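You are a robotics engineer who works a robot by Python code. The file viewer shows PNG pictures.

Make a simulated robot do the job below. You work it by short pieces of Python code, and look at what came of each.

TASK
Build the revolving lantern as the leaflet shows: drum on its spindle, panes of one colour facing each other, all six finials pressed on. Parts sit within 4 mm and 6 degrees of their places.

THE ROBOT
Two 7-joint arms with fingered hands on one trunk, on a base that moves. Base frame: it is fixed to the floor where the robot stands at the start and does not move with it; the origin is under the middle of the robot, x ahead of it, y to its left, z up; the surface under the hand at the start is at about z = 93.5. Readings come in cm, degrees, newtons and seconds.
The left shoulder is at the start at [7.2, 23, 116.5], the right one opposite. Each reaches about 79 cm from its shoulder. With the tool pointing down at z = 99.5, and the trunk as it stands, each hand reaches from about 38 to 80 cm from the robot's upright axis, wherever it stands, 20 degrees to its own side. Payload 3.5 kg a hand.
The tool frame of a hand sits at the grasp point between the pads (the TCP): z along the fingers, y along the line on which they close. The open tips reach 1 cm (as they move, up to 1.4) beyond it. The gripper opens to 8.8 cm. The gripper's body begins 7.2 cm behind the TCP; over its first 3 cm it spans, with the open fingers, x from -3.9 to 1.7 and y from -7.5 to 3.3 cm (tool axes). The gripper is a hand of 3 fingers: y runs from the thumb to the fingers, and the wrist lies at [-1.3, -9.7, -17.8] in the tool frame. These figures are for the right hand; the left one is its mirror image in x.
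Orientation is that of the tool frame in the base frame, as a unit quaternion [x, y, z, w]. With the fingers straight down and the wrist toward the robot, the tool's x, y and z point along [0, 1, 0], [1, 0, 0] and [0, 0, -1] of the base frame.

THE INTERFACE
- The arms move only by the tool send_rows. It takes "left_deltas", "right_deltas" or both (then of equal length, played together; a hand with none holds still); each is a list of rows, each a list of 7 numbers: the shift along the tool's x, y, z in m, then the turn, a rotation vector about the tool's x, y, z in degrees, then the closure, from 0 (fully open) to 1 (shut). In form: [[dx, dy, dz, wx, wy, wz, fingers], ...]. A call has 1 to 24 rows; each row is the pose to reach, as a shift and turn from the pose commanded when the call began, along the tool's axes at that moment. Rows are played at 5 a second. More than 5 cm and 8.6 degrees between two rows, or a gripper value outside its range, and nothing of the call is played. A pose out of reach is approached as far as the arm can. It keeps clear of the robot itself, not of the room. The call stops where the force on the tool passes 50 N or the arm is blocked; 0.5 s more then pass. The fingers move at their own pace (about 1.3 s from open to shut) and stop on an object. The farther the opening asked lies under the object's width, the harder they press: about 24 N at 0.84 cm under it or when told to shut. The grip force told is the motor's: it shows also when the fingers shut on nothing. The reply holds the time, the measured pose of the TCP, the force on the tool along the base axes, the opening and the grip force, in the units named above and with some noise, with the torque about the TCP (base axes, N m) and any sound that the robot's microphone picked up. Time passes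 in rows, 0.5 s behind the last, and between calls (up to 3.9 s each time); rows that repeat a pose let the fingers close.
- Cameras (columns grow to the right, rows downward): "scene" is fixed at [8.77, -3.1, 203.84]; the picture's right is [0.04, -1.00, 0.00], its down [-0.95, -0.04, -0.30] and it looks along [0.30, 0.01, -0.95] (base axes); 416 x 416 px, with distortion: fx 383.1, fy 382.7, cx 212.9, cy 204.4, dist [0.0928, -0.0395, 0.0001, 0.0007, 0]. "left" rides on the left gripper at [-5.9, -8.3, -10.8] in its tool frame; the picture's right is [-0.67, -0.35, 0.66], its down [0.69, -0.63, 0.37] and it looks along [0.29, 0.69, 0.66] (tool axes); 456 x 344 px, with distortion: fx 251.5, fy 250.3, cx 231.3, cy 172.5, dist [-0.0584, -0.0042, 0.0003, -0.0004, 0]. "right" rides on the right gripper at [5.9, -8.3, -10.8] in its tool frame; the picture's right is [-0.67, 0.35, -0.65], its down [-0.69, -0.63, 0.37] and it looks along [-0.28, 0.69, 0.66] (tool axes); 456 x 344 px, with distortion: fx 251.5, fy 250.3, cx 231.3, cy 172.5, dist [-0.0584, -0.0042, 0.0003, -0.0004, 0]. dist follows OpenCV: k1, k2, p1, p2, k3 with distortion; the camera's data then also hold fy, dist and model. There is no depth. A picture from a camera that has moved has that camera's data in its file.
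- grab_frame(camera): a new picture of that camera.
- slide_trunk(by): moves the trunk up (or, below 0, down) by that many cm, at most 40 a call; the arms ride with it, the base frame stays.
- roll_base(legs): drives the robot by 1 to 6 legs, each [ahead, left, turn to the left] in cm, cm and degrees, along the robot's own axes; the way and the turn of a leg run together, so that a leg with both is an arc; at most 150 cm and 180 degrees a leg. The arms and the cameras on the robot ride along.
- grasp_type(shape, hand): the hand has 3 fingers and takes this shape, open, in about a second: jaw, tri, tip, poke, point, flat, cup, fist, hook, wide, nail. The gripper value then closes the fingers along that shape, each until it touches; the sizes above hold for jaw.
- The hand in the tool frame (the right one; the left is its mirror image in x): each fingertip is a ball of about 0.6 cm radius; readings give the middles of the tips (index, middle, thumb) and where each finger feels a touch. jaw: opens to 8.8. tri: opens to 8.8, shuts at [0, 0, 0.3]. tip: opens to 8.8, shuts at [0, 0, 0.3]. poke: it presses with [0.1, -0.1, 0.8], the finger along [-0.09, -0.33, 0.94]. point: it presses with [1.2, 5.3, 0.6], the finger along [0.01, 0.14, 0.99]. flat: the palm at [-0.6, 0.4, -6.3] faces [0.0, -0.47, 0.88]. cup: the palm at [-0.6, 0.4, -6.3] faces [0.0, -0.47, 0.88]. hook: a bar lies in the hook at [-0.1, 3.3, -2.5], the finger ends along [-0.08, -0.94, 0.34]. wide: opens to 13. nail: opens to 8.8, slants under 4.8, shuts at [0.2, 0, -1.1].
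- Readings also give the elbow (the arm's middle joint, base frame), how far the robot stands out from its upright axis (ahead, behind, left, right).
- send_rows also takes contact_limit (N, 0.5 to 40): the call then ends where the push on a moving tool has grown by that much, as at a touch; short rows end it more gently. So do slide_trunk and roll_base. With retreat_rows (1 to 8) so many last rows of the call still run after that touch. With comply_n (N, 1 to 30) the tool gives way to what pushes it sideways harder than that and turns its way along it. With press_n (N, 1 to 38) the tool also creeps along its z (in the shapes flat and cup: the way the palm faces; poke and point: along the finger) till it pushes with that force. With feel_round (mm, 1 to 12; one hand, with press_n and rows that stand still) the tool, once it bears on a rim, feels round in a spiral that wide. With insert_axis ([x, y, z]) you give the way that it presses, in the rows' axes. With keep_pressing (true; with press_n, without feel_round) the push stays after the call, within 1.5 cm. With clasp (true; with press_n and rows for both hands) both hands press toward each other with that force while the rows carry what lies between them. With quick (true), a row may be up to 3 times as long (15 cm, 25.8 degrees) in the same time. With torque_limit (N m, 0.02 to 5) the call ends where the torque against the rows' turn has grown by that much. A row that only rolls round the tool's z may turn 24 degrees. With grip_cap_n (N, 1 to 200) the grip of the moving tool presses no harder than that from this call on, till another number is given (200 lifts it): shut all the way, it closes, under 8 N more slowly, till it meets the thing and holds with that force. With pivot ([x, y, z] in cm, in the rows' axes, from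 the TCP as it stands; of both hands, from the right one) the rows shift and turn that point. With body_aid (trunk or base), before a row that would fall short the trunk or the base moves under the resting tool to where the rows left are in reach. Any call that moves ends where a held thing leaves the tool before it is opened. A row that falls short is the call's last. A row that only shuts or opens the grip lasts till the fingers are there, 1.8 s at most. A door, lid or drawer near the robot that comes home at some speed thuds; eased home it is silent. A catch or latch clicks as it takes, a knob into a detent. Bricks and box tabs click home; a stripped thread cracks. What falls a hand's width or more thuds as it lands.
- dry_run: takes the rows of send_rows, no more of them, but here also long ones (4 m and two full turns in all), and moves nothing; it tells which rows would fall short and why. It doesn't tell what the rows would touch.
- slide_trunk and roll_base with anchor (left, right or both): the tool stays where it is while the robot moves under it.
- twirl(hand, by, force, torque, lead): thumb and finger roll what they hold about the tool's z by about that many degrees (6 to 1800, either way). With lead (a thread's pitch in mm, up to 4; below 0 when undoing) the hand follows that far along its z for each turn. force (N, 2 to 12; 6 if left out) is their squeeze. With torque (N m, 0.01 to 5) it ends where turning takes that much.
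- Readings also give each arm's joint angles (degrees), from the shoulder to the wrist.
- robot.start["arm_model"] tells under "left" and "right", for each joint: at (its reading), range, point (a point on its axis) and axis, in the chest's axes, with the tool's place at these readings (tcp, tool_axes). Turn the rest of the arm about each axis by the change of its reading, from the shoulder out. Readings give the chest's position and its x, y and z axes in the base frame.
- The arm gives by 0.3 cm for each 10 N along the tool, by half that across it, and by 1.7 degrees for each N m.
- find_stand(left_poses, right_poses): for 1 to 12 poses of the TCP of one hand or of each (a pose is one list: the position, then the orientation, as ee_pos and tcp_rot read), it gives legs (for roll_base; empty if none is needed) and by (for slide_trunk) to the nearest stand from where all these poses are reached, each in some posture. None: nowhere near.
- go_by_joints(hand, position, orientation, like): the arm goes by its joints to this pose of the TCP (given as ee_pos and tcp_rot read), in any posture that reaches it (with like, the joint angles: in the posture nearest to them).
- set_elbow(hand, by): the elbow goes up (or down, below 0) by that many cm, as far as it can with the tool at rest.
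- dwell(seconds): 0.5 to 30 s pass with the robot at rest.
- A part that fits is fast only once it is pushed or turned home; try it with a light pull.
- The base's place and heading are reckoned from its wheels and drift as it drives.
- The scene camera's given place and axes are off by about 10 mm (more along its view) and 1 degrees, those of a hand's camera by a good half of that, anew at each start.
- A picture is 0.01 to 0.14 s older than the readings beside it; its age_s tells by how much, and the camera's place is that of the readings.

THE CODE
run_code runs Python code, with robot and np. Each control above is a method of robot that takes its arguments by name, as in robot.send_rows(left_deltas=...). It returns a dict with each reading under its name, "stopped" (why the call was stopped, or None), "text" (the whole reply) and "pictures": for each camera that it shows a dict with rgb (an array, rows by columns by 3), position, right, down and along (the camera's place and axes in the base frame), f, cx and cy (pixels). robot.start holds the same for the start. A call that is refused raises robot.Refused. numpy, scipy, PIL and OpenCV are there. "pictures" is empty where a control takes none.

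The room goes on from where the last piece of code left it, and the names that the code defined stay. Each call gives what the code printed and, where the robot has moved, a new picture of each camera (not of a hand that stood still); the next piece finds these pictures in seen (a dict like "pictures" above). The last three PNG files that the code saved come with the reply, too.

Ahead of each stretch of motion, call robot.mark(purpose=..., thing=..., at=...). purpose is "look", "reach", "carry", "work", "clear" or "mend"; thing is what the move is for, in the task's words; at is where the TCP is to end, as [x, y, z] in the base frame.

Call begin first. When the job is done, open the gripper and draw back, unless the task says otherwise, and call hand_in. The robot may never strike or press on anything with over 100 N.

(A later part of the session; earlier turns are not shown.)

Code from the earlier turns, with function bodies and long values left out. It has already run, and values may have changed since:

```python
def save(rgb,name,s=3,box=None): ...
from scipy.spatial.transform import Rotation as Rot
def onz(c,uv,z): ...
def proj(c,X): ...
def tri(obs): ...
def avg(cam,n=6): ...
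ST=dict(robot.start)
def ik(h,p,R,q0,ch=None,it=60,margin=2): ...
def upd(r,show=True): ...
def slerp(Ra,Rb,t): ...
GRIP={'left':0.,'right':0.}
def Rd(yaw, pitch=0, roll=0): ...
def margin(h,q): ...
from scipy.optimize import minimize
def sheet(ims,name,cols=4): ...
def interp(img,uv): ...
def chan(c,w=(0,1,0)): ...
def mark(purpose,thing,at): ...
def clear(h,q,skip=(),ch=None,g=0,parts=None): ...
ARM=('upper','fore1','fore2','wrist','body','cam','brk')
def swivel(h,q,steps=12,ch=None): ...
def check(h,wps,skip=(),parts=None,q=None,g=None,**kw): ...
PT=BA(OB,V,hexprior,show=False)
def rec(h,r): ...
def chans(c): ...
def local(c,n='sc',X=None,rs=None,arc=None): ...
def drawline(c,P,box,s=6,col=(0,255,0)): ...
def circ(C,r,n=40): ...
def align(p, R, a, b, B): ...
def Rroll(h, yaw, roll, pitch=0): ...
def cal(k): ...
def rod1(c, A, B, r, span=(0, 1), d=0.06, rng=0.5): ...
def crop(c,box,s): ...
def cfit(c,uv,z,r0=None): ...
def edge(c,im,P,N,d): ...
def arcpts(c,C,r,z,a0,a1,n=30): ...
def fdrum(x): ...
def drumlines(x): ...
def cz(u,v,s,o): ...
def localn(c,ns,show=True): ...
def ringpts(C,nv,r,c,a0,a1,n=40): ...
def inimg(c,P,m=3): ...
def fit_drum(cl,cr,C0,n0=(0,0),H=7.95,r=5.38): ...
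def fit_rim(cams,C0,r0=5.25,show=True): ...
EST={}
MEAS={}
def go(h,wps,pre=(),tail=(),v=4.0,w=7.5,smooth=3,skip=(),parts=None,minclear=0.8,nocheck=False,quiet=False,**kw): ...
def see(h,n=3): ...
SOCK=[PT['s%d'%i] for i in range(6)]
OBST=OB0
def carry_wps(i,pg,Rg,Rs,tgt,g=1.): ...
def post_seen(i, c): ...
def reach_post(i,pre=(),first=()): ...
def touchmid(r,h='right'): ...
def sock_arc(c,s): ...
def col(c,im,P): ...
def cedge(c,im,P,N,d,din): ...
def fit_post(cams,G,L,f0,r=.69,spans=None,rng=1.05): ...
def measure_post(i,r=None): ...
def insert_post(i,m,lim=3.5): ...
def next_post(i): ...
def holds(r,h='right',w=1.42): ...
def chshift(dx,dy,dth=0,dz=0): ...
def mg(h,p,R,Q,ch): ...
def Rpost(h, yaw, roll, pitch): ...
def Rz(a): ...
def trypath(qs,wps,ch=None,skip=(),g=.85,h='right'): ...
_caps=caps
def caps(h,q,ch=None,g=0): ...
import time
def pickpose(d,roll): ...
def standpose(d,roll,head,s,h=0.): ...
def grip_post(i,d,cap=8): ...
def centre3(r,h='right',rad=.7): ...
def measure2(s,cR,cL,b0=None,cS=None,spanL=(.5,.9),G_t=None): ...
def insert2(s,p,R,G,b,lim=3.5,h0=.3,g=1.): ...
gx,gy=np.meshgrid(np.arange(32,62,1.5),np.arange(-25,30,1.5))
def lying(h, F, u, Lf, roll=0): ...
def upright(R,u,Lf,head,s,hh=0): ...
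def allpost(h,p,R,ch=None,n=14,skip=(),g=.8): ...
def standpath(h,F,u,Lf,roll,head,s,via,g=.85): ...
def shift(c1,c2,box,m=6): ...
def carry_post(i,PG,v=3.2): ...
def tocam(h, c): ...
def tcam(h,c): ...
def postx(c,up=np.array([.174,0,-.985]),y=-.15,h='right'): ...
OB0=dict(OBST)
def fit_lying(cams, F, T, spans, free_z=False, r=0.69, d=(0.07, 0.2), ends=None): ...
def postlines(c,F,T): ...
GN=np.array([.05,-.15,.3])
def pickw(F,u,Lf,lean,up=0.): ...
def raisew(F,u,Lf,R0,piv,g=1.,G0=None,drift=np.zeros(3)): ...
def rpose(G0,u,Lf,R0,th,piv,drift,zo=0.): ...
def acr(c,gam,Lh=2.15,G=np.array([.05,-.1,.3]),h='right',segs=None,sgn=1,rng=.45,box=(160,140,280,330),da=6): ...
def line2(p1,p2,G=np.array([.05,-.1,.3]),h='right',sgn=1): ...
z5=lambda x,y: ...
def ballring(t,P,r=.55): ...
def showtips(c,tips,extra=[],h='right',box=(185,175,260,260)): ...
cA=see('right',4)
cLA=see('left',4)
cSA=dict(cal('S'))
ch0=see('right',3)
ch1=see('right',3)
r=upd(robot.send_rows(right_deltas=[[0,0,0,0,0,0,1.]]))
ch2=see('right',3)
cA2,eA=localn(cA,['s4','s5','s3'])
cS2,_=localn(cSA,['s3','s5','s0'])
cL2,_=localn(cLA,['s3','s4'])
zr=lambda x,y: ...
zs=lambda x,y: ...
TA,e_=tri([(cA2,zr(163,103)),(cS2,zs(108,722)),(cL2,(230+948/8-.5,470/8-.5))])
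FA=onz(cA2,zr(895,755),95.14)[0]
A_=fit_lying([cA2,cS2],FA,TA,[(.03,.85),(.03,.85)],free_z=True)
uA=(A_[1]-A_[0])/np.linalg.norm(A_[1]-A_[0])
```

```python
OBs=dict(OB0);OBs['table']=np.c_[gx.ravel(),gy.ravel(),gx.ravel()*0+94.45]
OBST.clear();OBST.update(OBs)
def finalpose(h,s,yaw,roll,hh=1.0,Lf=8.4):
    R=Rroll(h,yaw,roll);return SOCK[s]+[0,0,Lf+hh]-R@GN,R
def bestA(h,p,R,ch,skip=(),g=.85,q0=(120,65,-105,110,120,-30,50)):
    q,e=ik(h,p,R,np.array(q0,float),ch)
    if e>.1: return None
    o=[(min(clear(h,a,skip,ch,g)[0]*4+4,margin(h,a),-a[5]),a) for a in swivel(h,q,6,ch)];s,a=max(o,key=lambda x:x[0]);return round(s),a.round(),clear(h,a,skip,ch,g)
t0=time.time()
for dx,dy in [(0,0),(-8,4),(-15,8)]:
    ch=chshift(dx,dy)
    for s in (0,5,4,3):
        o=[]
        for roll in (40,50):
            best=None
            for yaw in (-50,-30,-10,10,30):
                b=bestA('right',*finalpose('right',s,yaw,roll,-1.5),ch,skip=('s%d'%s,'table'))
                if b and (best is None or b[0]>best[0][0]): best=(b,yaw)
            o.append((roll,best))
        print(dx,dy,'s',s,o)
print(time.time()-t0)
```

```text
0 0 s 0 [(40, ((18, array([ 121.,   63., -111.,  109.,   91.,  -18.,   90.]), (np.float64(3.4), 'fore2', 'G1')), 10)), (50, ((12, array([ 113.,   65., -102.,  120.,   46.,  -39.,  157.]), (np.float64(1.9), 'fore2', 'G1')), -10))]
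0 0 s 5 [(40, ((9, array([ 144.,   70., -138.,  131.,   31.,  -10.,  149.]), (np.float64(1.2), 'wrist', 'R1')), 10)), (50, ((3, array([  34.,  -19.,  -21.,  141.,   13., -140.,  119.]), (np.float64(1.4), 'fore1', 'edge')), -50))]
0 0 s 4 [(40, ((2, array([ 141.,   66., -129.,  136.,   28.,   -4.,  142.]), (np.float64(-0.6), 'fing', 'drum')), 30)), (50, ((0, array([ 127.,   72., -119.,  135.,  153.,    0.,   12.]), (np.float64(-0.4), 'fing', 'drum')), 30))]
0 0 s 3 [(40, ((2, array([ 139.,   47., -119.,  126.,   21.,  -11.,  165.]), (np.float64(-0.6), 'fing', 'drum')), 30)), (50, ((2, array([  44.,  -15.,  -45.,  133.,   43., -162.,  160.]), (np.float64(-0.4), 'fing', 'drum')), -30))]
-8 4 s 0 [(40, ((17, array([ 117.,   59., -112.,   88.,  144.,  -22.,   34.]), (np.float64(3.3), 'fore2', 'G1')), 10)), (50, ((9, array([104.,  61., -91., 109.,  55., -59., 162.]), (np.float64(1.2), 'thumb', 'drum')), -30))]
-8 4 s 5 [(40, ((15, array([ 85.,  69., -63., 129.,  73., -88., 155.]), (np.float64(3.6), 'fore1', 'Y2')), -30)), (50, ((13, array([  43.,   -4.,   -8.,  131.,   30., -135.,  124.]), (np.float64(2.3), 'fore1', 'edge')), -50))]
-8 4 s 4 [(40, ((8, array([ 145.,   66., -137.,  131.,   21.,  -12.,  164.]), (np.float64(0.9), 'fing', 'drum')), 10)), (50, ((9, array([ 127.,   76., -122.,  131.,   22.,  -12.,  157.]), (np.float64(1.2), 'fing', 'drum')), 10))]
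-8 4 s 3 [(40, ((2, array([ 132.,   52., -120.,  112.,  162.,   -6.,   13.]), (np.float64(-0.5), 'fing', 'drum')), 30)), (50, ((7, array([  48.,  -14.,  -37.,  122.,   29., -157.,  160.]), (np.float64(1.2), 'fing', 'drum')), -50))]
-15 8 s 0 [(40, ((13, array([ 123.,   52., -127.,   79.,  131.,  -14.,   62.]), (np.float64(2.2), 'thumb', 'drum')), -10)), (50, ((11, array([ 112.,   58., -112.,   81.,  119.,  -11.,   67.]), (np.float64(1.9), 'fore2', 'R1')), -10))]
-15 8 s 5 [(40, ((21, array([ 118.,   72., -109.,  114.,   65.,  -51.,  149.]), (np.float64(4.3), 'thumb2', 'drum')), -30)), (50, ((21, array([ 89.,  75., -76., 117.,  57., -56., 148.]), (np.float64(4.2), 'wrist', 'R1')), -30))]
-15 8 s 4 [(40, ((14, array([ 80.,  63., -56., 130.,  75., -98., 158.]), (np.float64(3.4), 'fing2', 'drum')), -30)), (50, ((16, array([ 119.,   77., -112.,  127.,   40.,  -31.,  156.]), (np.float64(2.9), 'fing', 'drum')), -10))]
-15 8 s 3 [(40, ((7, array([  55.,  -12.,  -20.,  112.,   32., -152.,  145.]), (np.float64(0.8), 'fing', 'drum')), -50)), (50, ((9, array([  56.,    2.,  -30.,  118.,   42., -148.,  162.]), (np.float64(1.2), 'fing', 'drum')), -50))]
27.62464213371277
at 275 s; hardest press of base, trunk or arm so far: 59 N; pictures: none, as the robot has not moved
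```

```python
def hvec(hd): return np.array([np.cos(np.radians(hd)),np.sin(np.radians(hd)),0])
def pickR(h,hd,lean):
    u=hvec(hd);return Rot.from_rotvec(np.cross([0,0,1.],u)*np.radians(lean)).as_matrix()@Rd(hd-90 if h=='right' else hd+90)
def standw(h,G0,hd,lean,s,yaw,via,Lf=8.4,g=1.,hh=1.2):
    R0=pickR(h,hd,lean);y0=(hd-90 if h=='right' else hd+90);y0=(y0+180)%360-180;G1=SOCK[s]+[0,0,Lf+hh];w=[(G0+[0,0,1.5]-R0@GN,R0,g)]
    for t in np.linspace(0,1,7)[1:]:
        th=90*min(1,t*1.15);R=Rroll(h,y0+(yaw-y0)*t,-lean+th);xy=(1-t)**2*G0+2*t*(1-t)*np.r_[via,0]+t*t*G1
        z=97+(SOCK[s][2]+hh-97)*min(1,t*1.6)+Lf*np.sin(np.radians(th));w.append((np.r_[xy[:2],z]-R@GN,R,g))
    return G0-R0@GN,R0,w
def fullpath(h,ch,G0,hd,lean,s,yaw,via,q0=(128,48,-135,100,60,-50,85)):
    p0,R0,w=standw(h,np.array(G0,float),hd,lean,s,yaw,via);w=w+[(w[-1][0]-[0,0,3],w[-1][1],1.)]
    q,e=ik(h,p0,R0,np.array(q0,float),ch)
    if e>.1: return None
    S=[a for a in swivel(h,q,10,ch) if margin(h,a)>5 and clear(h,a,('table',),ch,.8,parts=ARM)[0]>.8];best=None
    for a in S[::max(1,len(S)//4)]:
        r=trypath(a,w,ch,skip=('table','s%d'%s),h=h);sc=min(r['mg'],r['cl'][0]*4+4,40-2*r['dq']) if r['err']<.1 else -99
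        if best is None or sc>best[0]: best=(sc,a.round(),r)
    return best
t0=time.time();ch=chshift(-15,8)
for G0,hd,lean in [((43,-15,95.15),140,45),((43,-15,95.15),125,45)]:
    for s,yaw,via in [(5,-20,(43,-12)),(4,-10,(37,-12)),(0,0,(50,-13))]:
        print(G0,hd,lean,s,yaw,fullpath('right',ch,G0,hd,lean,s,yaw,via))
print(time.time()-t0)
```

```text
(43, -15, 95.15) 140 45 5 -20 (np.float64(14.8), array([ 64.,  67., -58., 117.,  50., -71.,  31.]), {'err': np.float64(0.0), 'mg': 27, 'dq': 11, 'cl': (np.float64(2.7), 'wrist', 'R1'), 'q': array([ 68.,  68., -46., 111.,  72., -64., 117.]), 'n': 19})
(43, -15, 95.15) 140 45 4 -10 (np.float64(14.8), array([ 64.,  67., -58., 117.,  50., -71.,  31.]), {'err': np.float64(0.0), 'mg': 18, 'dq': 12, 'cl': (np.float64(2.7), 'fing', 'drum'), 'q': array([ 68.,  69., -47., 126.,  72., -66., 123.]), 'n': 18})
(43, -15, 95.15) 140 45 0 0 (np.float64(11.6), array([ 103.,   71., -108.,  117.,   40.,  -55.,   56.]), {'err': np.float64(0.01), 'mg': 16, 'dq': 13, 'cl': (np.float64(1.9), 'fore2', 'R1'), 'q': array([ 106.,   56., -101.,   72.,  142.,  -27.,   38.]), 'n': 18})
(43, -15, 95.15) 125 45 5 -20 (np.float64(15.2), array([ 91.,  65., -91., 115.,  53., -81.,  63.]), {'err': np.float64(0.01), 'mg': 29, 'dq': 12, 'cl': (np.float64(2.8), 'wrist', 'R1'), 'q': array([ 89.,  76., -75., 112.,  69., -48., 125.]), 'n': 18})
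(43, -15, 95.15) 125 45 4 -10 (np.float64(14.8), array([ 78.,  64., -74., 115.,  53., -87.,  56.]), {'err': np.float64(0.0), 'mg': 18, 'dq': 11, 'cl': (np.float64(2.7), 'fing', 'drum'), 'q': array([ 74.,  72., -54., 126.,  71., -61., 125.]), 'n': 17})
(43, -15, 95.15) 125 45 0 0 (np.float64(12.0), array([ 117.,   59., -124.,  115.,   50.,  -67.,   79.]), {'err': np.float64(0.01), 'mg': 18, 'dq': 11, 'cl': (np.float64(2.0), 'fore2', 'R1'), 'q': array([ 106.,   56., -102.,   72.,  143.,  -26.,   37.]), 'n': 17})
11.622009038925171
at 275 s; hardest press of base, trunk or arm so far: 59 N; pictures: none, as the robot has not moved
```

```python
t0=time.time()
for dx,dy in [(-15,8),(-17,12)]:
    ch=chshift(dx,dy)
    for lean,yaw in [(45,-45),(45,-25),(45,-65)]:
        print(dx,dy,'R s3',lean,yaw,fullpath('right',ch,(43,-15,95.15),135,lean,3,yaw,(31,-10),q0=(64,67,-58,117,50,-71,31)))
for dx,dy in [(-15,8),(-15,0),(-17,-10)]:
    ch=chshift(dx,dy)
    for hd,yaw in [(-160,0),(-160,20)]:
        print(dx,dy,'L s3',hd,yaw,fullpath('left',ch,(42,-13.5,95.15),hd,45,3,yaw,(32,-8),q0=(90,40,-90,100,60,-60,50)))
print(time.time()-t0)
```

```text
-15 8 R s3 45 -45 (2, array([ 42.,  40., -21., 115.,  47., -96.,  12.]), {'err': np.float64(0.02), 'mg': 2, 'dq': 15, 'cl': (np.float64(0.6), 'fing', 'drum'), 'q': array([  61.,   10.,  -33.,  117.,   60., -153.,  170.]), 'n': 21})
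-15 8 R s3 45 -25 (np.float64(1.2000000000000002), array([  98.,   70., -101.,  117.,   45.,  -64.,   57.]), {'err': np.float64(0.01), 'mg': 2, 'dq': 15, 'cl': (np.float64(-0.7), 'fing', 'drum'), 'q': array([101.,  53., -81., 122.,  65., -83., 170.]), 'n': 19})
-15 8 R s3 45 -65 (-99, array([ 127.,   57., -139.,  116.,   34.,  -51.,   84.]), {'err': np.float64(2.3), 'mg': 2, 'dq': 65, 'cl': (np.float64(1.5), 'fing2', 'drum'), 'q': array([  55.,  -14.,  -25.,  108.,   26., -158.,  164.]), 'n': 23})
-17 12 R s3 45 -45 (2, array([ 41.,  45., -19., 110.,  50., -88.,   6.]), {'err': np.float64(0.02), 'mg': 2, 'dq': 11, 'cl': (np.float64(0.6), 'fing', 'drum'), 'q': array([  63.,   24.,  -35.,  119.,   66., -142.,  170.]), 'n': 21})
-17 12 R s3 45 -25 (np.float64(1.2000000000000002), array([  96.,   73., -100.,  112.,   43.,  -55.,   50.]), {'err': np.float64(0.01), 'mg': 5, 'dq': 17, 'cl': (np.float64(-0.7), 'fing', 'drum'), 'q': array([108.,  60., -92., 121.,  61., -69., 167.]), 'n': 19})
-17 12 R s3 45 -65 (2, array([  38.,    9.,   10.,  110.,   37., -101.,  -26.]), {'err': np.float64(0.02), 'mg': 2, 'dq': 12, 'cl': (np.float64(2.2), 'fing', 'drum'), 'q': array([  51.,  -20.,  -14.,  110.,   -0., -134.,  132.]), 'n': 23})
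-15 8 L s3 -160 0 (np.float64(7.6), array([110.,   1., -95.,  62.,  62., -57.,  42.]), {'err': np.float64(0.0), 'mg': 24, 'dq': 8, 'cl': (np.float64(0.9), 'fing2', 'drum'), 'q': array([ 91.,  61., -72., 116.,  70., -50., 122.]), 'n': 19})
-15 8 L s3 -160 20 (np.float64(8.4), array([110.,   1., -95.,  62.,  62., -57.,  42.]), {'err': np.float64(0.02), 'mg': 11, 'dq': 9, 'cl': (np.float64(1.1), 'fing', 'drum'), 'q': array([100.,  57., -80., 123.,  63., -74., 161.]), 'n': 21})
-15 0 L s3 -160 0 (np.float64(7.6), array([102.,  17., -89.,  83.,  54., -66.,  44.]), {'err': np.float64(0.02), 'mg': 25, 'dq': 7, 'cl': (np.float64(0.9), 'fing2', 'drum'), 'q': array([ 80.,  73., -62., 119.,  80., -46., 104.]), 'n': 19})
-15 0 L s3 -160 20 (np.float64(8.4), array([102.,  17., -89.,  83.,  54., -66.,  44.]), {'err': np.float64(0.02), 'mg': 16, 'dq': 8, 'cl': (np.float64(1.1), 'fing', 'drum'), 'q': array([ 85.,  70., -66., 128.,  65., -69., 146.]), 'n': 21})
-17 -10 L s3 -160 0 (np.float64(7.6), array([ 120.,   29., -118.,   96.,   44.,  -44.,   66.]), {'err': np.float64(0.02), 'mg': 24, 'dq': 11, 'cl': (np.float64(0.9), 'fing2', 'drum'), 'q': array([ 123.,   85., -122.,  111.,  128.,  -13.,   44.]), 'n': 19})
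-17 -10 L s3 -160 20 (np.float64(8.4), array([ 98.,  34., -89.,  97.,  50., -61.,  41.]), {'err': np.float64(0.02), 'mg': 21, 'dq': 8, 'cl': (np.float64(1.1), 'fing', 'drum'), 'q': array([ 86.,  87., -74., 123.,  68., -46., 126.]), 'n': 21})
28.98706579208374
at 275 s; hardest press of base, trunk or arm so far: 59 N; pictures: none, as the robot has not moved
```

```python
OBST.clear();OBST.update(OB0)
qR=np.array(ST['right_joint angles']);qL=np.array(ST['left_joint angles'])
for t in (0,.25,.5,.75,1): print(t,clear('right',qR,(),chshift(-15*t,8*t),1.),clear('left',qL,(),chshift(-15*t,8*t),.5))
mark('mend','post',[41.3,-9.9,97])
r=upd(robot.roll_base(legs=[[-15,8,0]]));print(r['text'])
for h in ('left','right'): EST[h]=MEAS[h]=rec(h,r)
```

```text
0 (np.float64(2.8), 'body', 'G1') (np.float64(17.5), 'fing2', 'q2')
0.25 (np.float64(4.1), 'wrist', 'R1') (np.float64(20.0), 'fing2', 'q2')
0.5 (np.float64(4.1), 'wrist', 'R1') (np.float64(22.9), 'fing2', 'q2')
0.75 (np.float64(5.9), 'fing', 'drum') (np.float64(26.2), 'fing', 'q2')
1 (np.float64(7.5), 'fing', 'drum') (np.float64(26.9), 'fing2', 'edge')
time: 277.1
left_ee_pos: [27.92, 40.12, 121.97]
left_tcp_rot: [0.971, 0.24, 0.001, 0.001]
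left_force: [-0.4, 0.8, -0.5]
left_ft_torque: [0.04, -0.01, -0.01]
left_opening: 3.87
left_grip_force: 0.1
left_shape: jaw
left_fingertips: [[-0.56, 2.55, 0.29], [0.86, 2.5, 0.42], [0.02, -2.7, 0.19]]
left_joint angles: [75.6, 88.2, -21.1, 94.1, 161.8, -118.3, 17.9]
left_elbow: [4.57, 58.68, 121.02]
right_ee_pos: [28.89, -4.04, 108.78]
right_tcp_rot: [0.466, 0.853, 0.112, -0.208]
right_force: [0.9, 0.9, 0.3]
right_ft_torque: [-0.02, -0.02, -0.01]
right_opening: 0.0
right_grip_force: 9.7
right_shape: hook
right_fingertips: [[0.58, 0.15, -4.98], [-0.81, -0.01, -5.1], [3.35, 4.48, -3.59]]
right_joint angles: [116.5, 84.9, -96.5, 120.2, 133.0, -43.6, 36.8]
right_elbow: [7.08, -38.52, 127.56]
trunk travel left (down, up): [-21.7, 23.8]
robot x, y, heading: [-15.35, 8.15, -0.4]
stands out: [49.9, 25.9, 57.2, 54.3]
chest position: [-13.45, 8.25, 113.94]
chest axes: [[0.9884, -0.0035, -0.1519], [0.0034, 1.0, -0.0007], [0.1519, 0.0002, 0.9884]]
hardest press of base, trunk or arm so far: 59 N
stops so far: 1
at 277 s; hardest press of base, trunk or arm so far: 59 N; pictures: scene, right, left
```

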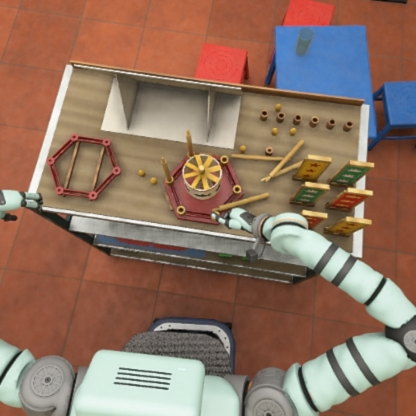

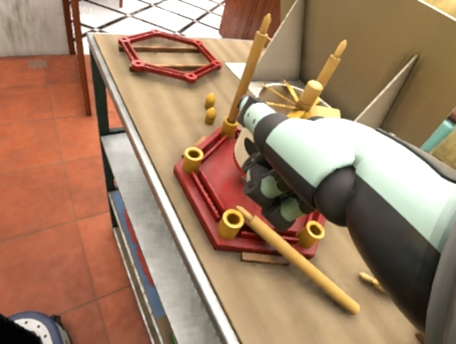

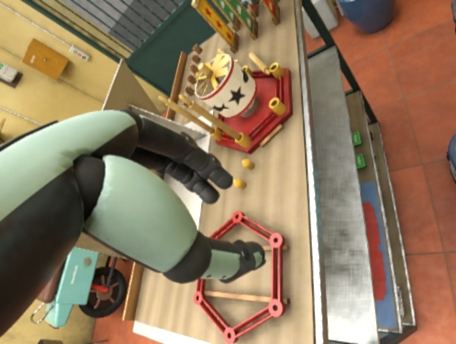

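```python
cR=see('right',4);cL=see('left',4)
for c_,ns in ((cR,['s3','s4','s5']),(cL,['s3','s4'])):
    for n_ in ns: print(n_,local(c_,n_)[1])
print(list(PT.keys()))
ims=[drawline(cR,[circ(SOCK[i],1.18) for i in (3,4,5)],(160,130,340,260),5),drawline(cL,[circ(SOCK[i],1.18) for i in (3,4)]+[circ(PT[k],1.1) for k in PT if k[0]=='r'],(180,50,310,344),3)];sheet(ims,'a.png')
```

```text
s3 [-0.03  0.15  0.  ]
s4 [-0.05  0.12  0.  ]
s5 [-0.05  0.1   0.  ]
s3 [0.05 0.05 0.  ]
s4 [ 0.07 -0.01  0.  ]
['snr', 'str', 'led', 'sp', 'p1', 'p2', 'p3', 'p4', 'p5', 'p6', 'sc', 's0', 's1', 's2', 's3', 's4', 's5', 'f0', 'f1', 'f2', 'f3', 'f4', 'f5', 'r1', 'r2', 'r3', 'brace', 'sfr', 'snl', 'r0']
at 277 s; hardest press of base, trunk or arm so far: 59 N; pictures: a.png
```

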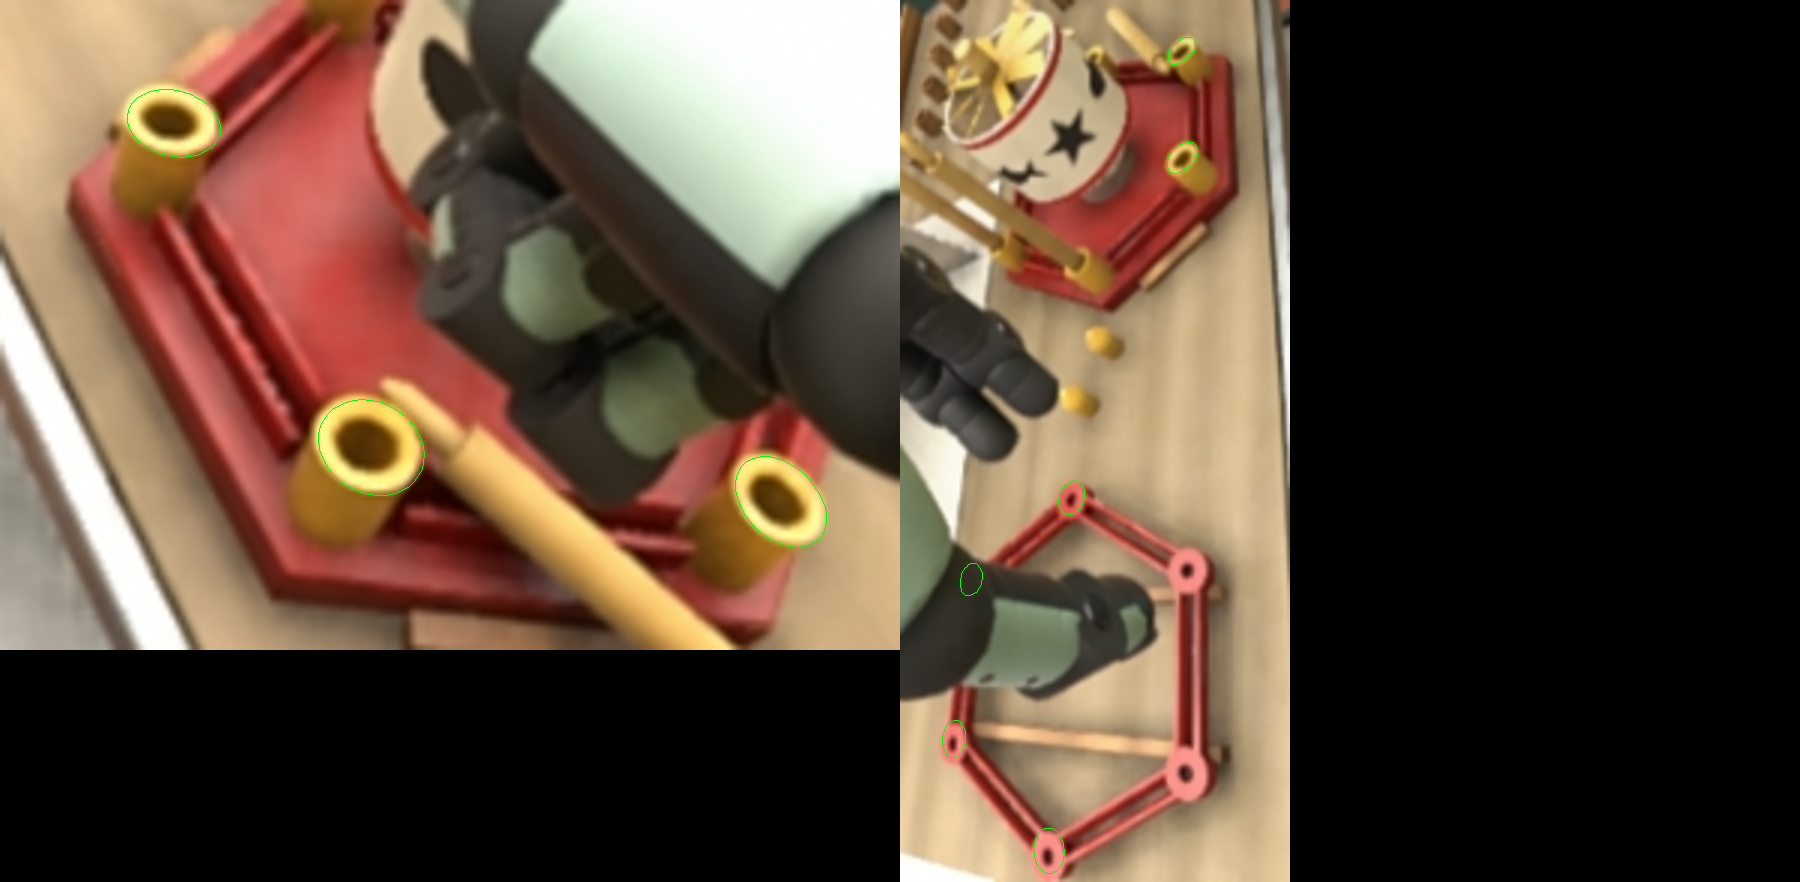

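```python
def caps(h,q,ch=None,g=0):
    d=_caps(h,q,ch,g)
    for k,r_ in (('fore2',4.7),('wrist',4.7)): d[k]=(d[k][0],d[k][1],r_)
    return d
print(OBST['s5'].min(0),OBST['s5'].max(0),len(OBST['s5']),OBST['drum'].min(0),OBST['drum'].max(0))
FA=np.array([44.1,-16.5,95.14]);TA=np.array([37.17,-.09,98.95]);uA=(TA-FA)/np.linalg.norm(TA-FA);hA=np.degrees(np.arctan2(uA[1],uA[0]))
GA=FA+7.4*uA;Rp=Rd(hA-90,12);pp=GA-Rp@GN;print(GA,hA)
p,R=MEAS['right']
app=[(np.array([35,-8.5,106.]),slerp(R,Rp,.6),.5),(pp-Rp[:,2]*4.5,Rp,.7),(pp-Rp[:,2]*2,Rp,.72,1.5)]
q,_,_=check('right',app,g=0.);q1,_,_=check('right',[(pp,Rp,.74)],q=q,g=.72)
for k,(a,b,r_) in caps('right',q1,None,.74).items():
    if k.startswith('fing'): print(k,a,b,np.linalg.norm((a-SOCK[5])[:2]),np.linalg.norm((b-SOCK[5])[:2]))
FS=np.array([42.6,-21.2,95.15]);uS=hvec(115.5);_,Rq=align(pp,Rp,GA+uA,GA,GA)
def rot_to(a,b):
    ax=np.cross(a,b);return Rot.from_rotvec(ax/np.linalg.norm(ax)*np.arccos(np.clip(a@b,-1,1))).as_matrix()
RS=rot_to(uA,uS)@Rp;pS=FS+7.4*uS-RS@GN
check('right',[(pp+[0,0,.5],Rp,1),(pS+[0,0,2],Rp,1),(pS,RS,1)],q=q1,g=.85,skip=('s5',))
```

```text
[42.86 -8.21 98.81] [45.26 -5.81 98.81] 9 [ 39.92  -2.26 100.52] [ 50.25   8.1  111.42]
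[41.28 -9.83 96.69] 112.89450254436184
check right rows 9 ikerr 0.02 margin 24 dq 15 clear (np.float64(0.5), 'fing2', 's5') q [ 108.   75. -106.  114.   63.  -37.   75.] elbow [ 12. -36. 125.]
check right rows 3 ikerr 0.01 margin 31 dq 2 clear (np.float64(-0.1), 'fing2', 's5') q [ 105.   73. -105.  112.   59.  -37.   78.] elbow [ 12. -36. 124.]
fing [ 42.82  -9.45 104.48] [ 44.03  -8.94 101.18] 2.7396633862884836 1.9294811996898904
fing2 [ 44.03  -8.94 101.18] [43.02 -9.37 97.37] 1.9294811996898904 2.570852569954703
check right rows 6 ikerr 0.02 margin 25 dq 4 clear (np.float64(0.8), 'wrist', 'R1') q [ 102.   79. -106.  119.   48.  -43.   77.] elbow [ 10. -38. 123.]
at 277 s; hardest press of base, trunk or arm so far: 59 N; pictures: none, as the robot has not moved
```

```python
GA=FA+7.2*uA;pp=GA-Rp@GN
app=[(np.array([35,-8.5,106.]),slerp(R,Rp,.6),.5),(pp-Rp[:,2]*4.5,Rp,.7),(pp-Rp[:,2]*2,Rp,.72,1.5)]
mark('mend','post',pp)
r=upd(robot.grasp_type(shape='tip',hand='right'));GRIP['right']=0.
r=go('right',app,w=6,minclear=.4);print(r['right_joint angles'],r['right_fingertips'])
c=see('right',4);p,R=MEAS['right'];c2,e=localn(c,['s4','s5'])
n,x,s_=rod1(c2,FA+uA*15.5,FA+uA*8,.69,rng=.4);print(n,x,s_)
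drawline(c2,postlines(c2,FA,TA)+[circ(SOCK[5],1.18),circ(SOCK[4],1.18)],(40,60,300,344),4).save('a.png')
```

```text
plan 10 rows, clear (np.float64(0.6), 'fing2', 's5') margin 25 dq 13
 t 280.7 stop: - | at [40.99 -9.99 98.68] err [-0.08  0.19 -0.25] F [-0.9, -0.8, -0.1] open 2.45 gf 0.0 touch None
[108.1, 75.8, -104.4, 114.6, 64.3, -38.3, 74.9] [[0.01, 1.69, 0.29], [-0.77, -0.42, -4.08], [-0.05, -1.67, 0.19]]
  shifts [[-0.31, 0.12], [-0.41, 0.25]]
[0.69 0.12 0.72] [-0.06 -0.04] 17.086150157817897
at 281 s; hardest press of base, trunk or arm so far: 59 N; pictures: scene, right, a.png
```

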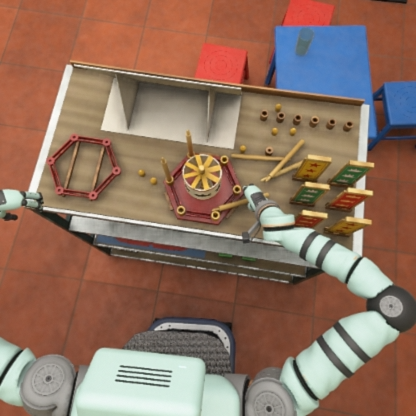

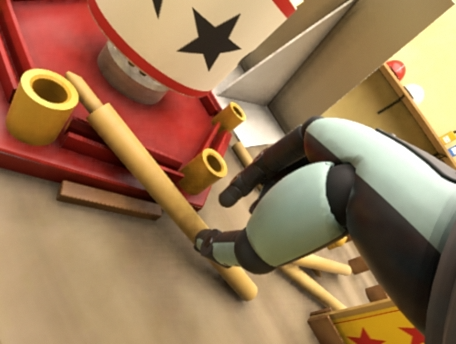

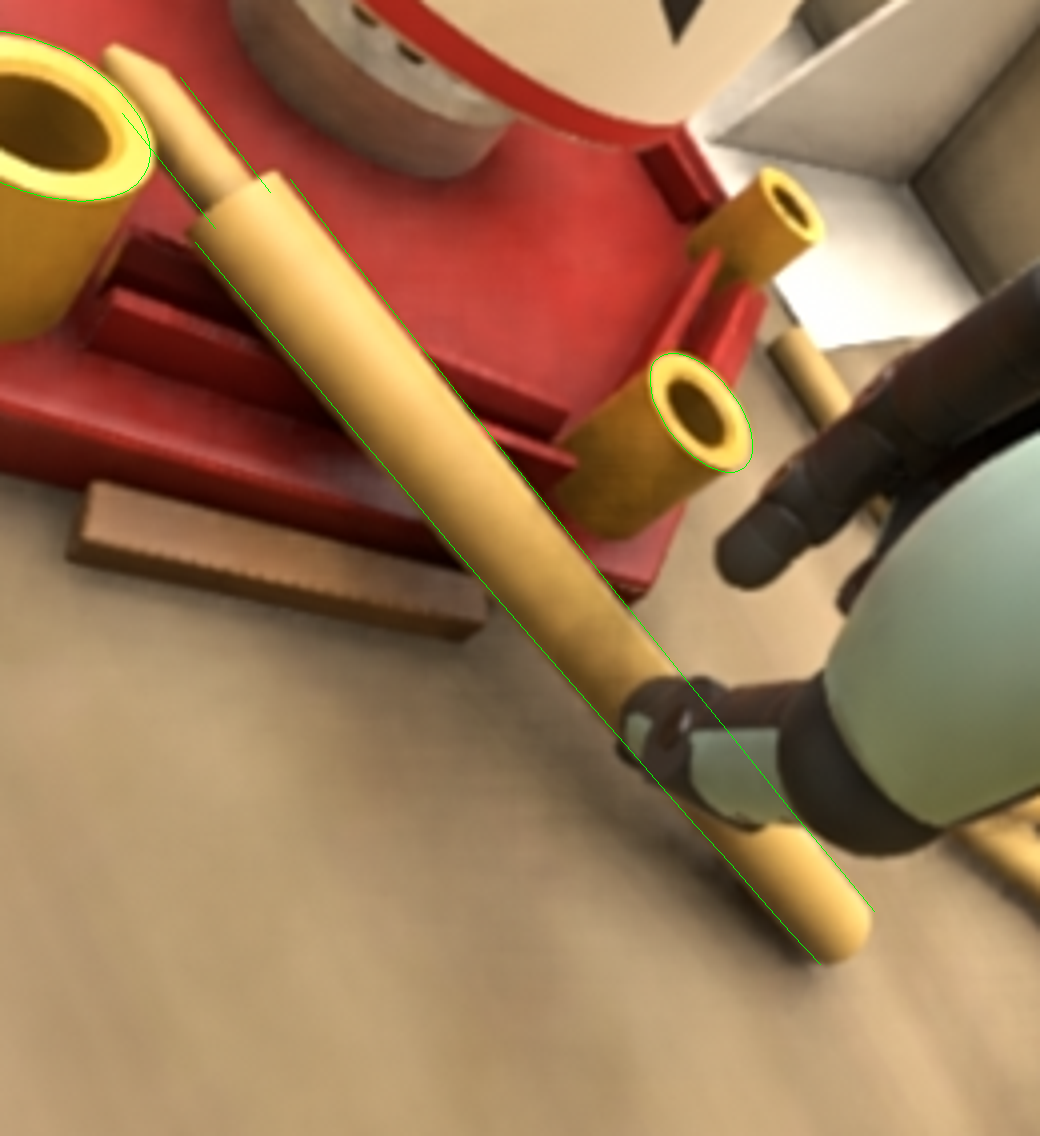

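```python
def reg(c,ss,show=True,r=1.18,z=True,arcs=None):
    # true camera = reported - e
    im=chans(c);th=np.linspace(0,2*np.pi,40,endpoint=False);U=np.c_[np.cos(th),np.sin(th),0*th];img=chan(c,(0,1,0))
    C=[SOCK[s] if not isinstance(s,str) else PT[s] for s in ss]
    Us=[U if arcs is None or arcs[i] is None else np.c_[np.cos(np.radians(arcs[i])),np.sin(np.radians(arcs[i])),0*arcs[i]] for i in range(len(C))]
    def f(x):
        s=0
        for X,u in zip(C,Us):
            for rr,sg in ((r,-1),(.74,1)):
                g=sg*(interp(img,proj(c,X+x+u*(rr+.07)))-interp(img,proj(c,X+x+u*(rr-.07))));s+=np.mean(np.sign(g)*np.sqrt(np.abs(g)+4))
        return -s+(0 if z else 50*x[2]**2)
    g=(-.3,0,.3);x0=np.array(min(([a,b,k] for a in (-.4,-.2,0,.2,.4) for b in (-.4,-.2,0,.2,.4) for k in g),key=lambda x:f(np.array(x))))
    s=minimize(f,x0,method='Nelder-Mead',options=dict(initial_simplex=np.r_[[x0],x0+np.eye(3)*.08],xatol=1e-3,fatol=1e-4));e=s.x
    if show: print('  reg',e,round(-s.fun,1))
    o=dict(c);o['position']=c['position']-e;return o,e
c3_,e=reg(c,[4,5,0]);reg(c,[4,5]);reg(c,[5,0])
n,x,s_=rod1(c3_,FA+uA*15.5,FA+uA*8,.69,rng=.4);print(n,x,s_, 'true tcp',p-e)
```

```text
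reg [-0.2   0.27 -0.14] 50.0
  reg [-0.19  0.27 -0.15] 38.5
  reg [-0.21  0.27 -0.12] 29.1
[0.69 0.12 0.72] [-0.09 -0.05] 16.737479893593903 true tcp [ 41.19 -10.26  98.82]
at 281 s; hardest press of base, trunk or arm so far: 59 N; pictures: none, as the robot has not moved
```

```python
EST['right']=(p-e,R);tg=pp+[-.05,0,-.05]
r=go('right',[(tg,Rp,.74,.6)],smooth=2,nocheck=True,tail=(.86,1.,1.,1.),grip_cap_n=7)
print(r['right_fingertips'],r.get('right_mean force'));cg=see('right',3);save(cg['rgb'],'a.png',4,(80,60,300,344))
```

```text
t 284.4 stop: - | at [41.28 -9.8  96.97] err [-0.13  0.22  0.05] F [0.6, 1.0, 0.9] open 1.09 gf 7.0 touch [[0.12, 0.7, 0.45], None, [-0.06, -0.57, 0.35]]
[[0.0, 0.98, 0.34], [-0.67, -0.25, -4.85], [0.11, -1.07, 0.17]] [0.11, -0.05, 0.26]
at 284 s; hardest press of base, trunk or arm so far: 59 N; pictures: scene, right, a.png
```

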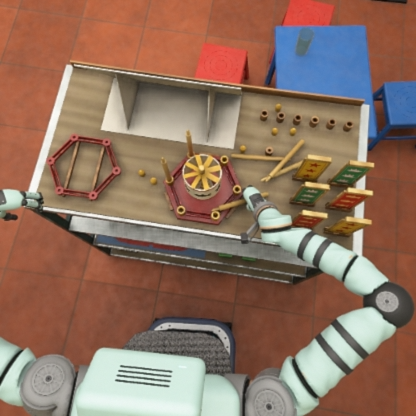

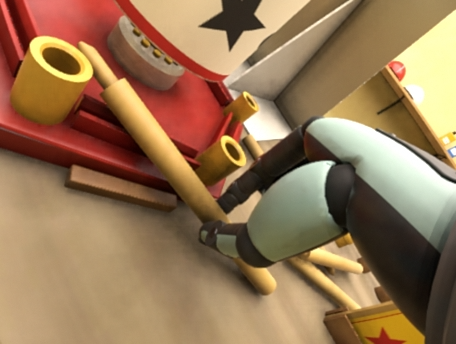

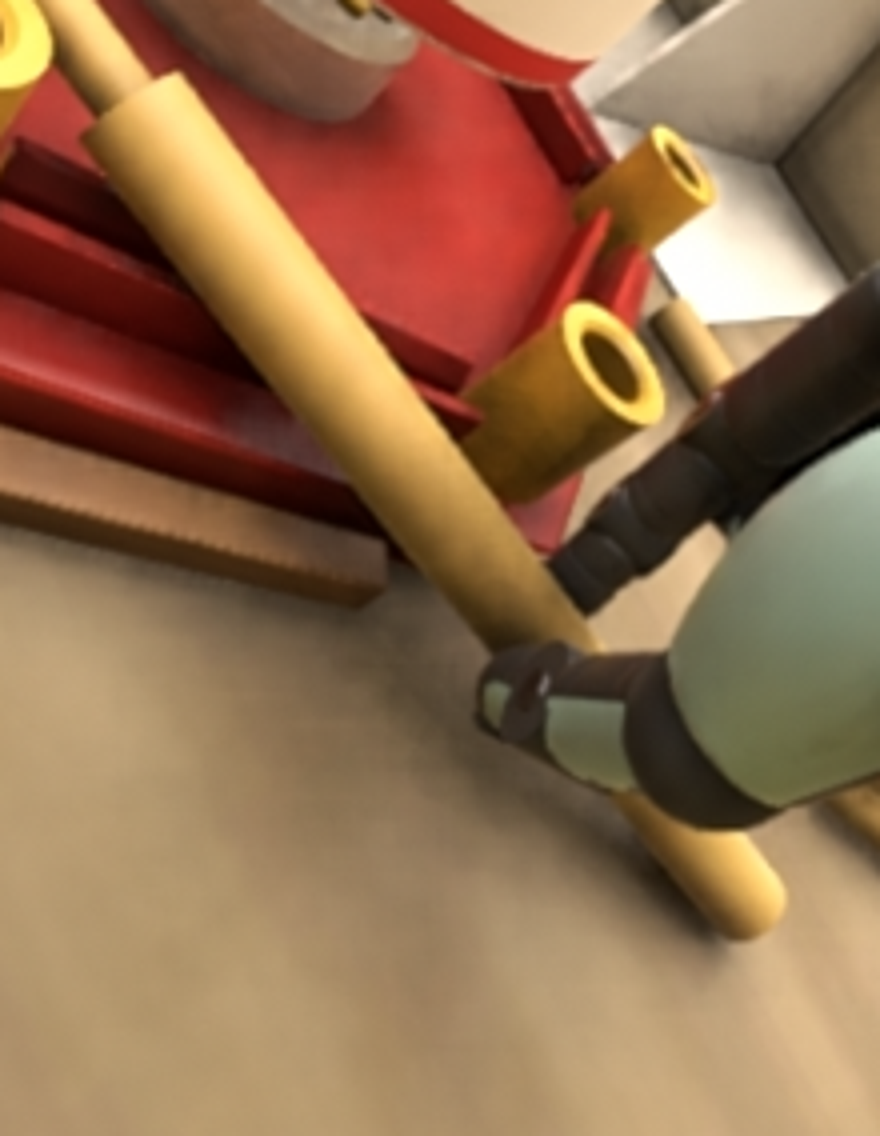

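```python
p,R=EST['right'];G=p+R@GN;FS=np.array([42.6,-20.9,95.15]);uS=hvec(115.5)
RS=rot_to(uA,uS)@R;GS=FS+7.2*uS;pS=GS+[0,0,.42]-RS@GN
mark('mend','post',pS)
r=go('right',[(p+[0,0,.35],R,1.,.35),(np.r_[pS[:2]+[.2,.5],p[2]+.2],R,1.,.7),(pS,RS,1.,.5)],w=2.5,smooth=2,skip=('s5',),minclear=.3)
print(r['right_fingertips']);ch_=see('right',3);save(ch_['rgb'],'a.png',4,(80,30,300,344))
```

```text
plan 13 rows, clear (np.float64(0.5), 'wrist', 'R1') margin 24 dq 2
 t 286.6 stop: stopped in row 10 (right hand): the held thing left the tool; the commanded | at [ 39.7  -13.76  97.12] err [0.14 0.59 1.22] F [0.6, -0.1, 3.2] open 0.45 gf 4.7 touch [[0.24, 0.36, 0.77], None, None]
  | stopped in row 10 (right hand): the held thing left the tool; the commanded pose is now the measured one
[[0.04, 0.47, 0.3], [-0.68, -0.3, -4.62], [0.08, -0.47, 0.09]]
at 287 s; hardest press of base, trunk or arm so far: 59 N; pictures: scene, right, a.png
```

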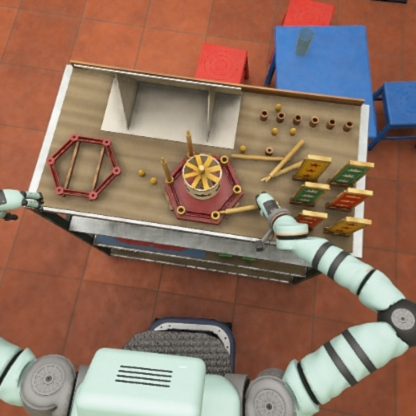

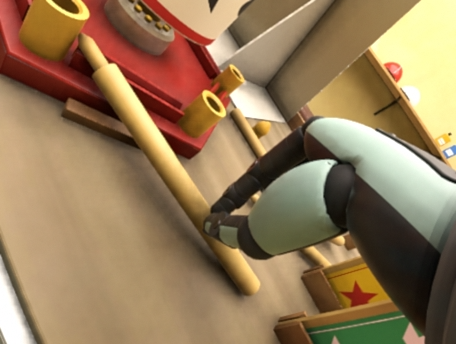

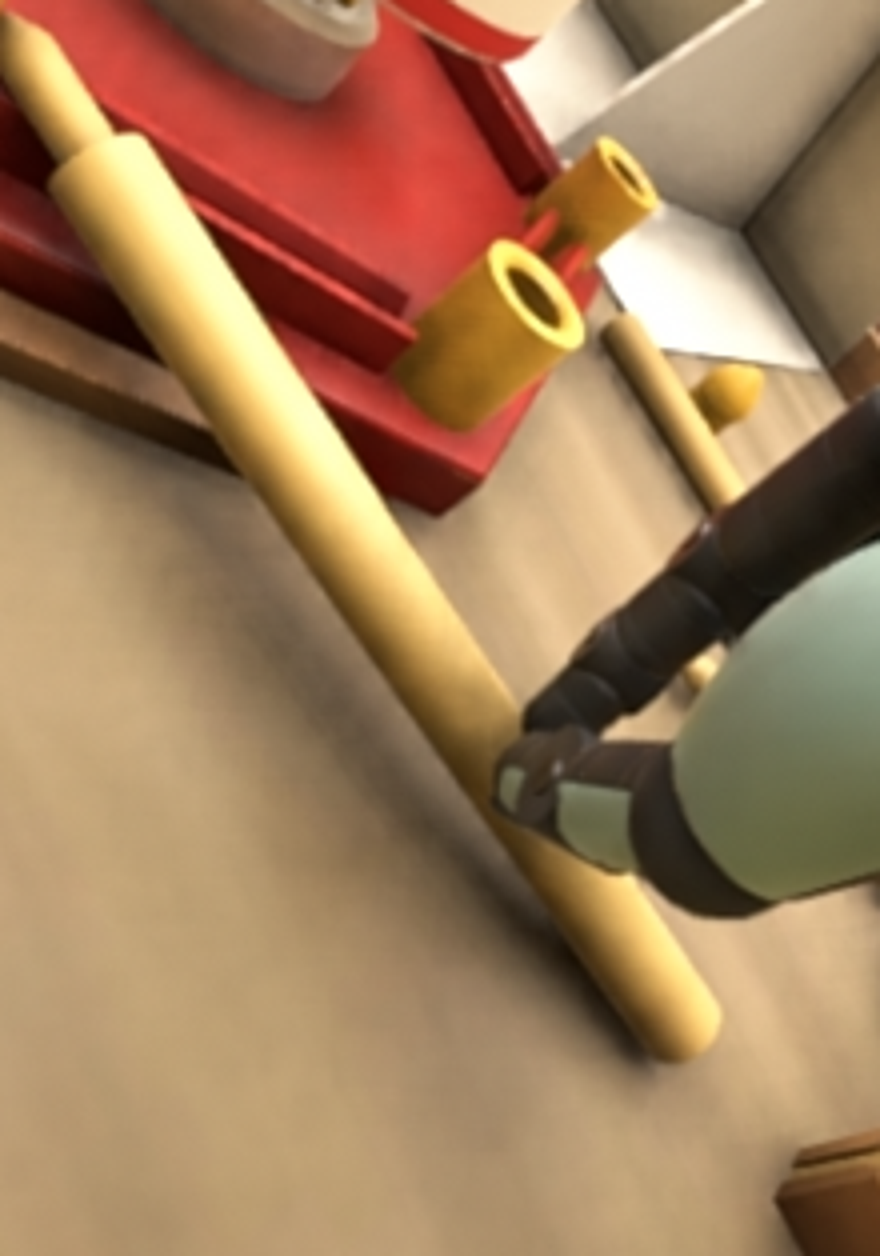

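```python
o=acr(cg,12,segs=[(-6.8,-4.5,.69),(1.5,8,.69)],G=np.array([.05,-.05,.3]),box=(80,60,300,344),da=4);print(o[:3]);o[3].save('a.png')
c=see('right',4);p,R=MEAS['right'];c2,e=reg(c,[5,0]);cS=dict(cal('S'));cS['rgb']=avg('scene',4)['rgb'];cS2,_=localn(cS,['s3','s5','s4'])
TA,e_=tri([(c2,(81.,34.)),(cS2,(213.3,216.))]);print(TA,e_);FA=onz(c2,(250.,285.5),95.14)[0];print(FA,np.linalg.norm(TA-FA))
save(cS2['rgb'],'b.png',10,(200,180,290,235))
```

```text
(np.float64(0.149), np.float64(14.7), np.float64(11.7))
  reg [-0.08  0.24 -0.04] 26.9
  shifts [[-0.01, 0.03], [-0.04, 0.03], [-0.04, 0.06]]
[36.64 -1.1  97.26] [array([-16.3,  -6.5]), array([ 1.6, -2.3])]
[ 41.36 -19.1   95.14] 18.722713181398454
at 287 s; hardest press of base, trunk or arm so far: 59 N; pictures: a.png, b.png
```

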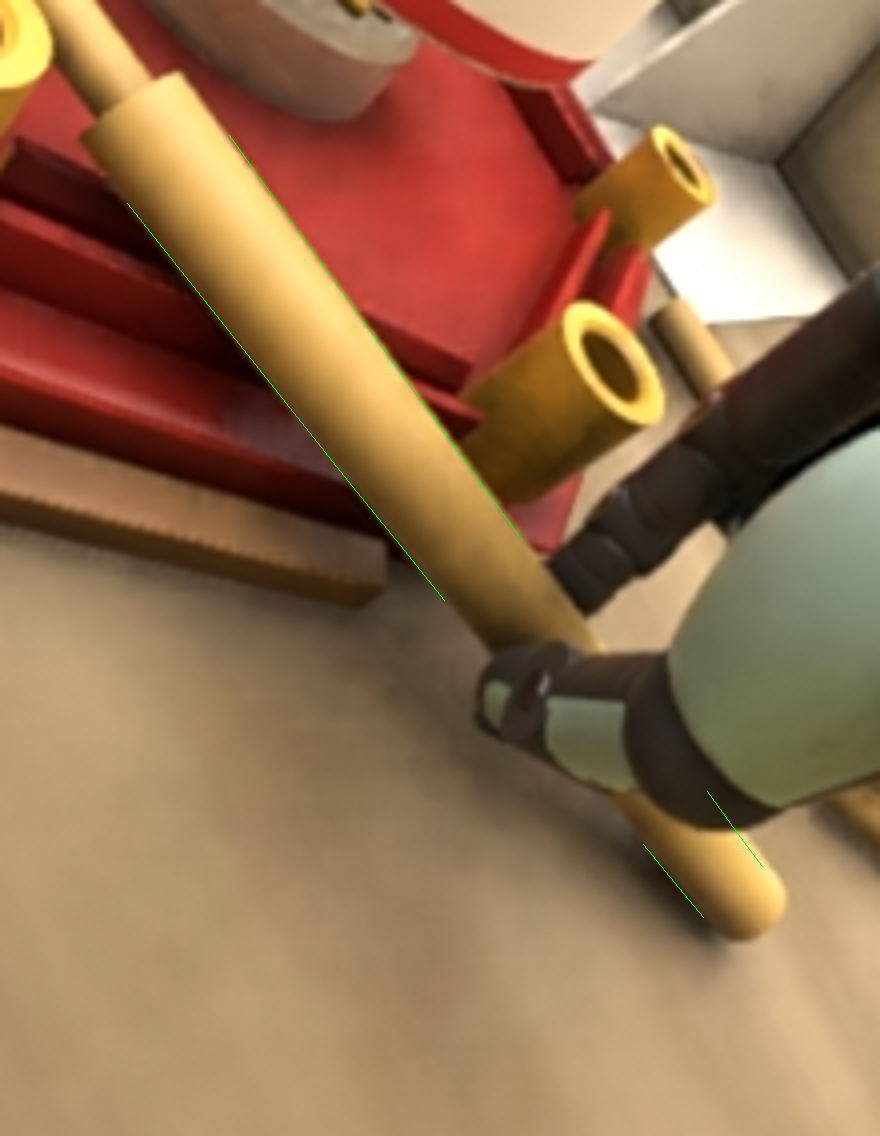

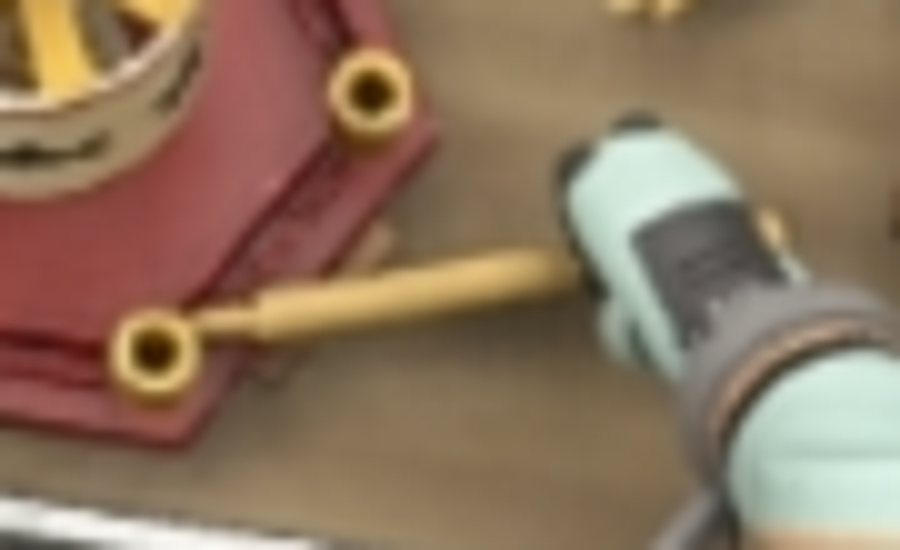

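```python
TA=onz(cS2,(219.0,211.7),97.6)[0];print(TA)
A_=fit_lying([c2,cS2],[41.3,-19.5,95.14],[TA[0],TA[1],97.6],[(.5,.85),(.4,.85)],free_z=True);print(A_)
uA=(A_[1]-A_[0])/np.linalg.norm(A_[1]-A_[0]);hA=np.degrees(np.arctan2(uA[1],uA[0]));slA=np.degrees(np.arcsin(uA[2]));print(hA,slA)
sh=onz(c2,(80+97/4-.5,30+160/4-.5),97.3)[0];print('shoulder',sh,(sh-A_[0])@uA,'foot end',(onz(c2,(80+683/4-.5,30+1022/4-.5),95.14)[0]-A_[0])@uA)
drawline(c2,postlines(c2,A_[0],A_[1]),(70,20,300,344),3).save('a.png')
```

```text
[37.22 -2.26 97.6 ]
(array([ 41.74, -19.39,  94.91]), array([36.99, -2.31, 97.68]), np.float64(29.122052667979236))
105.53686735036977 8.875112446953246
shoulder [37.6  -3.81 97.3 ] 16.30010864935899 foot end 0.41041447312832036
at 287 s; hardest press of base, trunk or arm so far: 59 N; pictures: a.png
```

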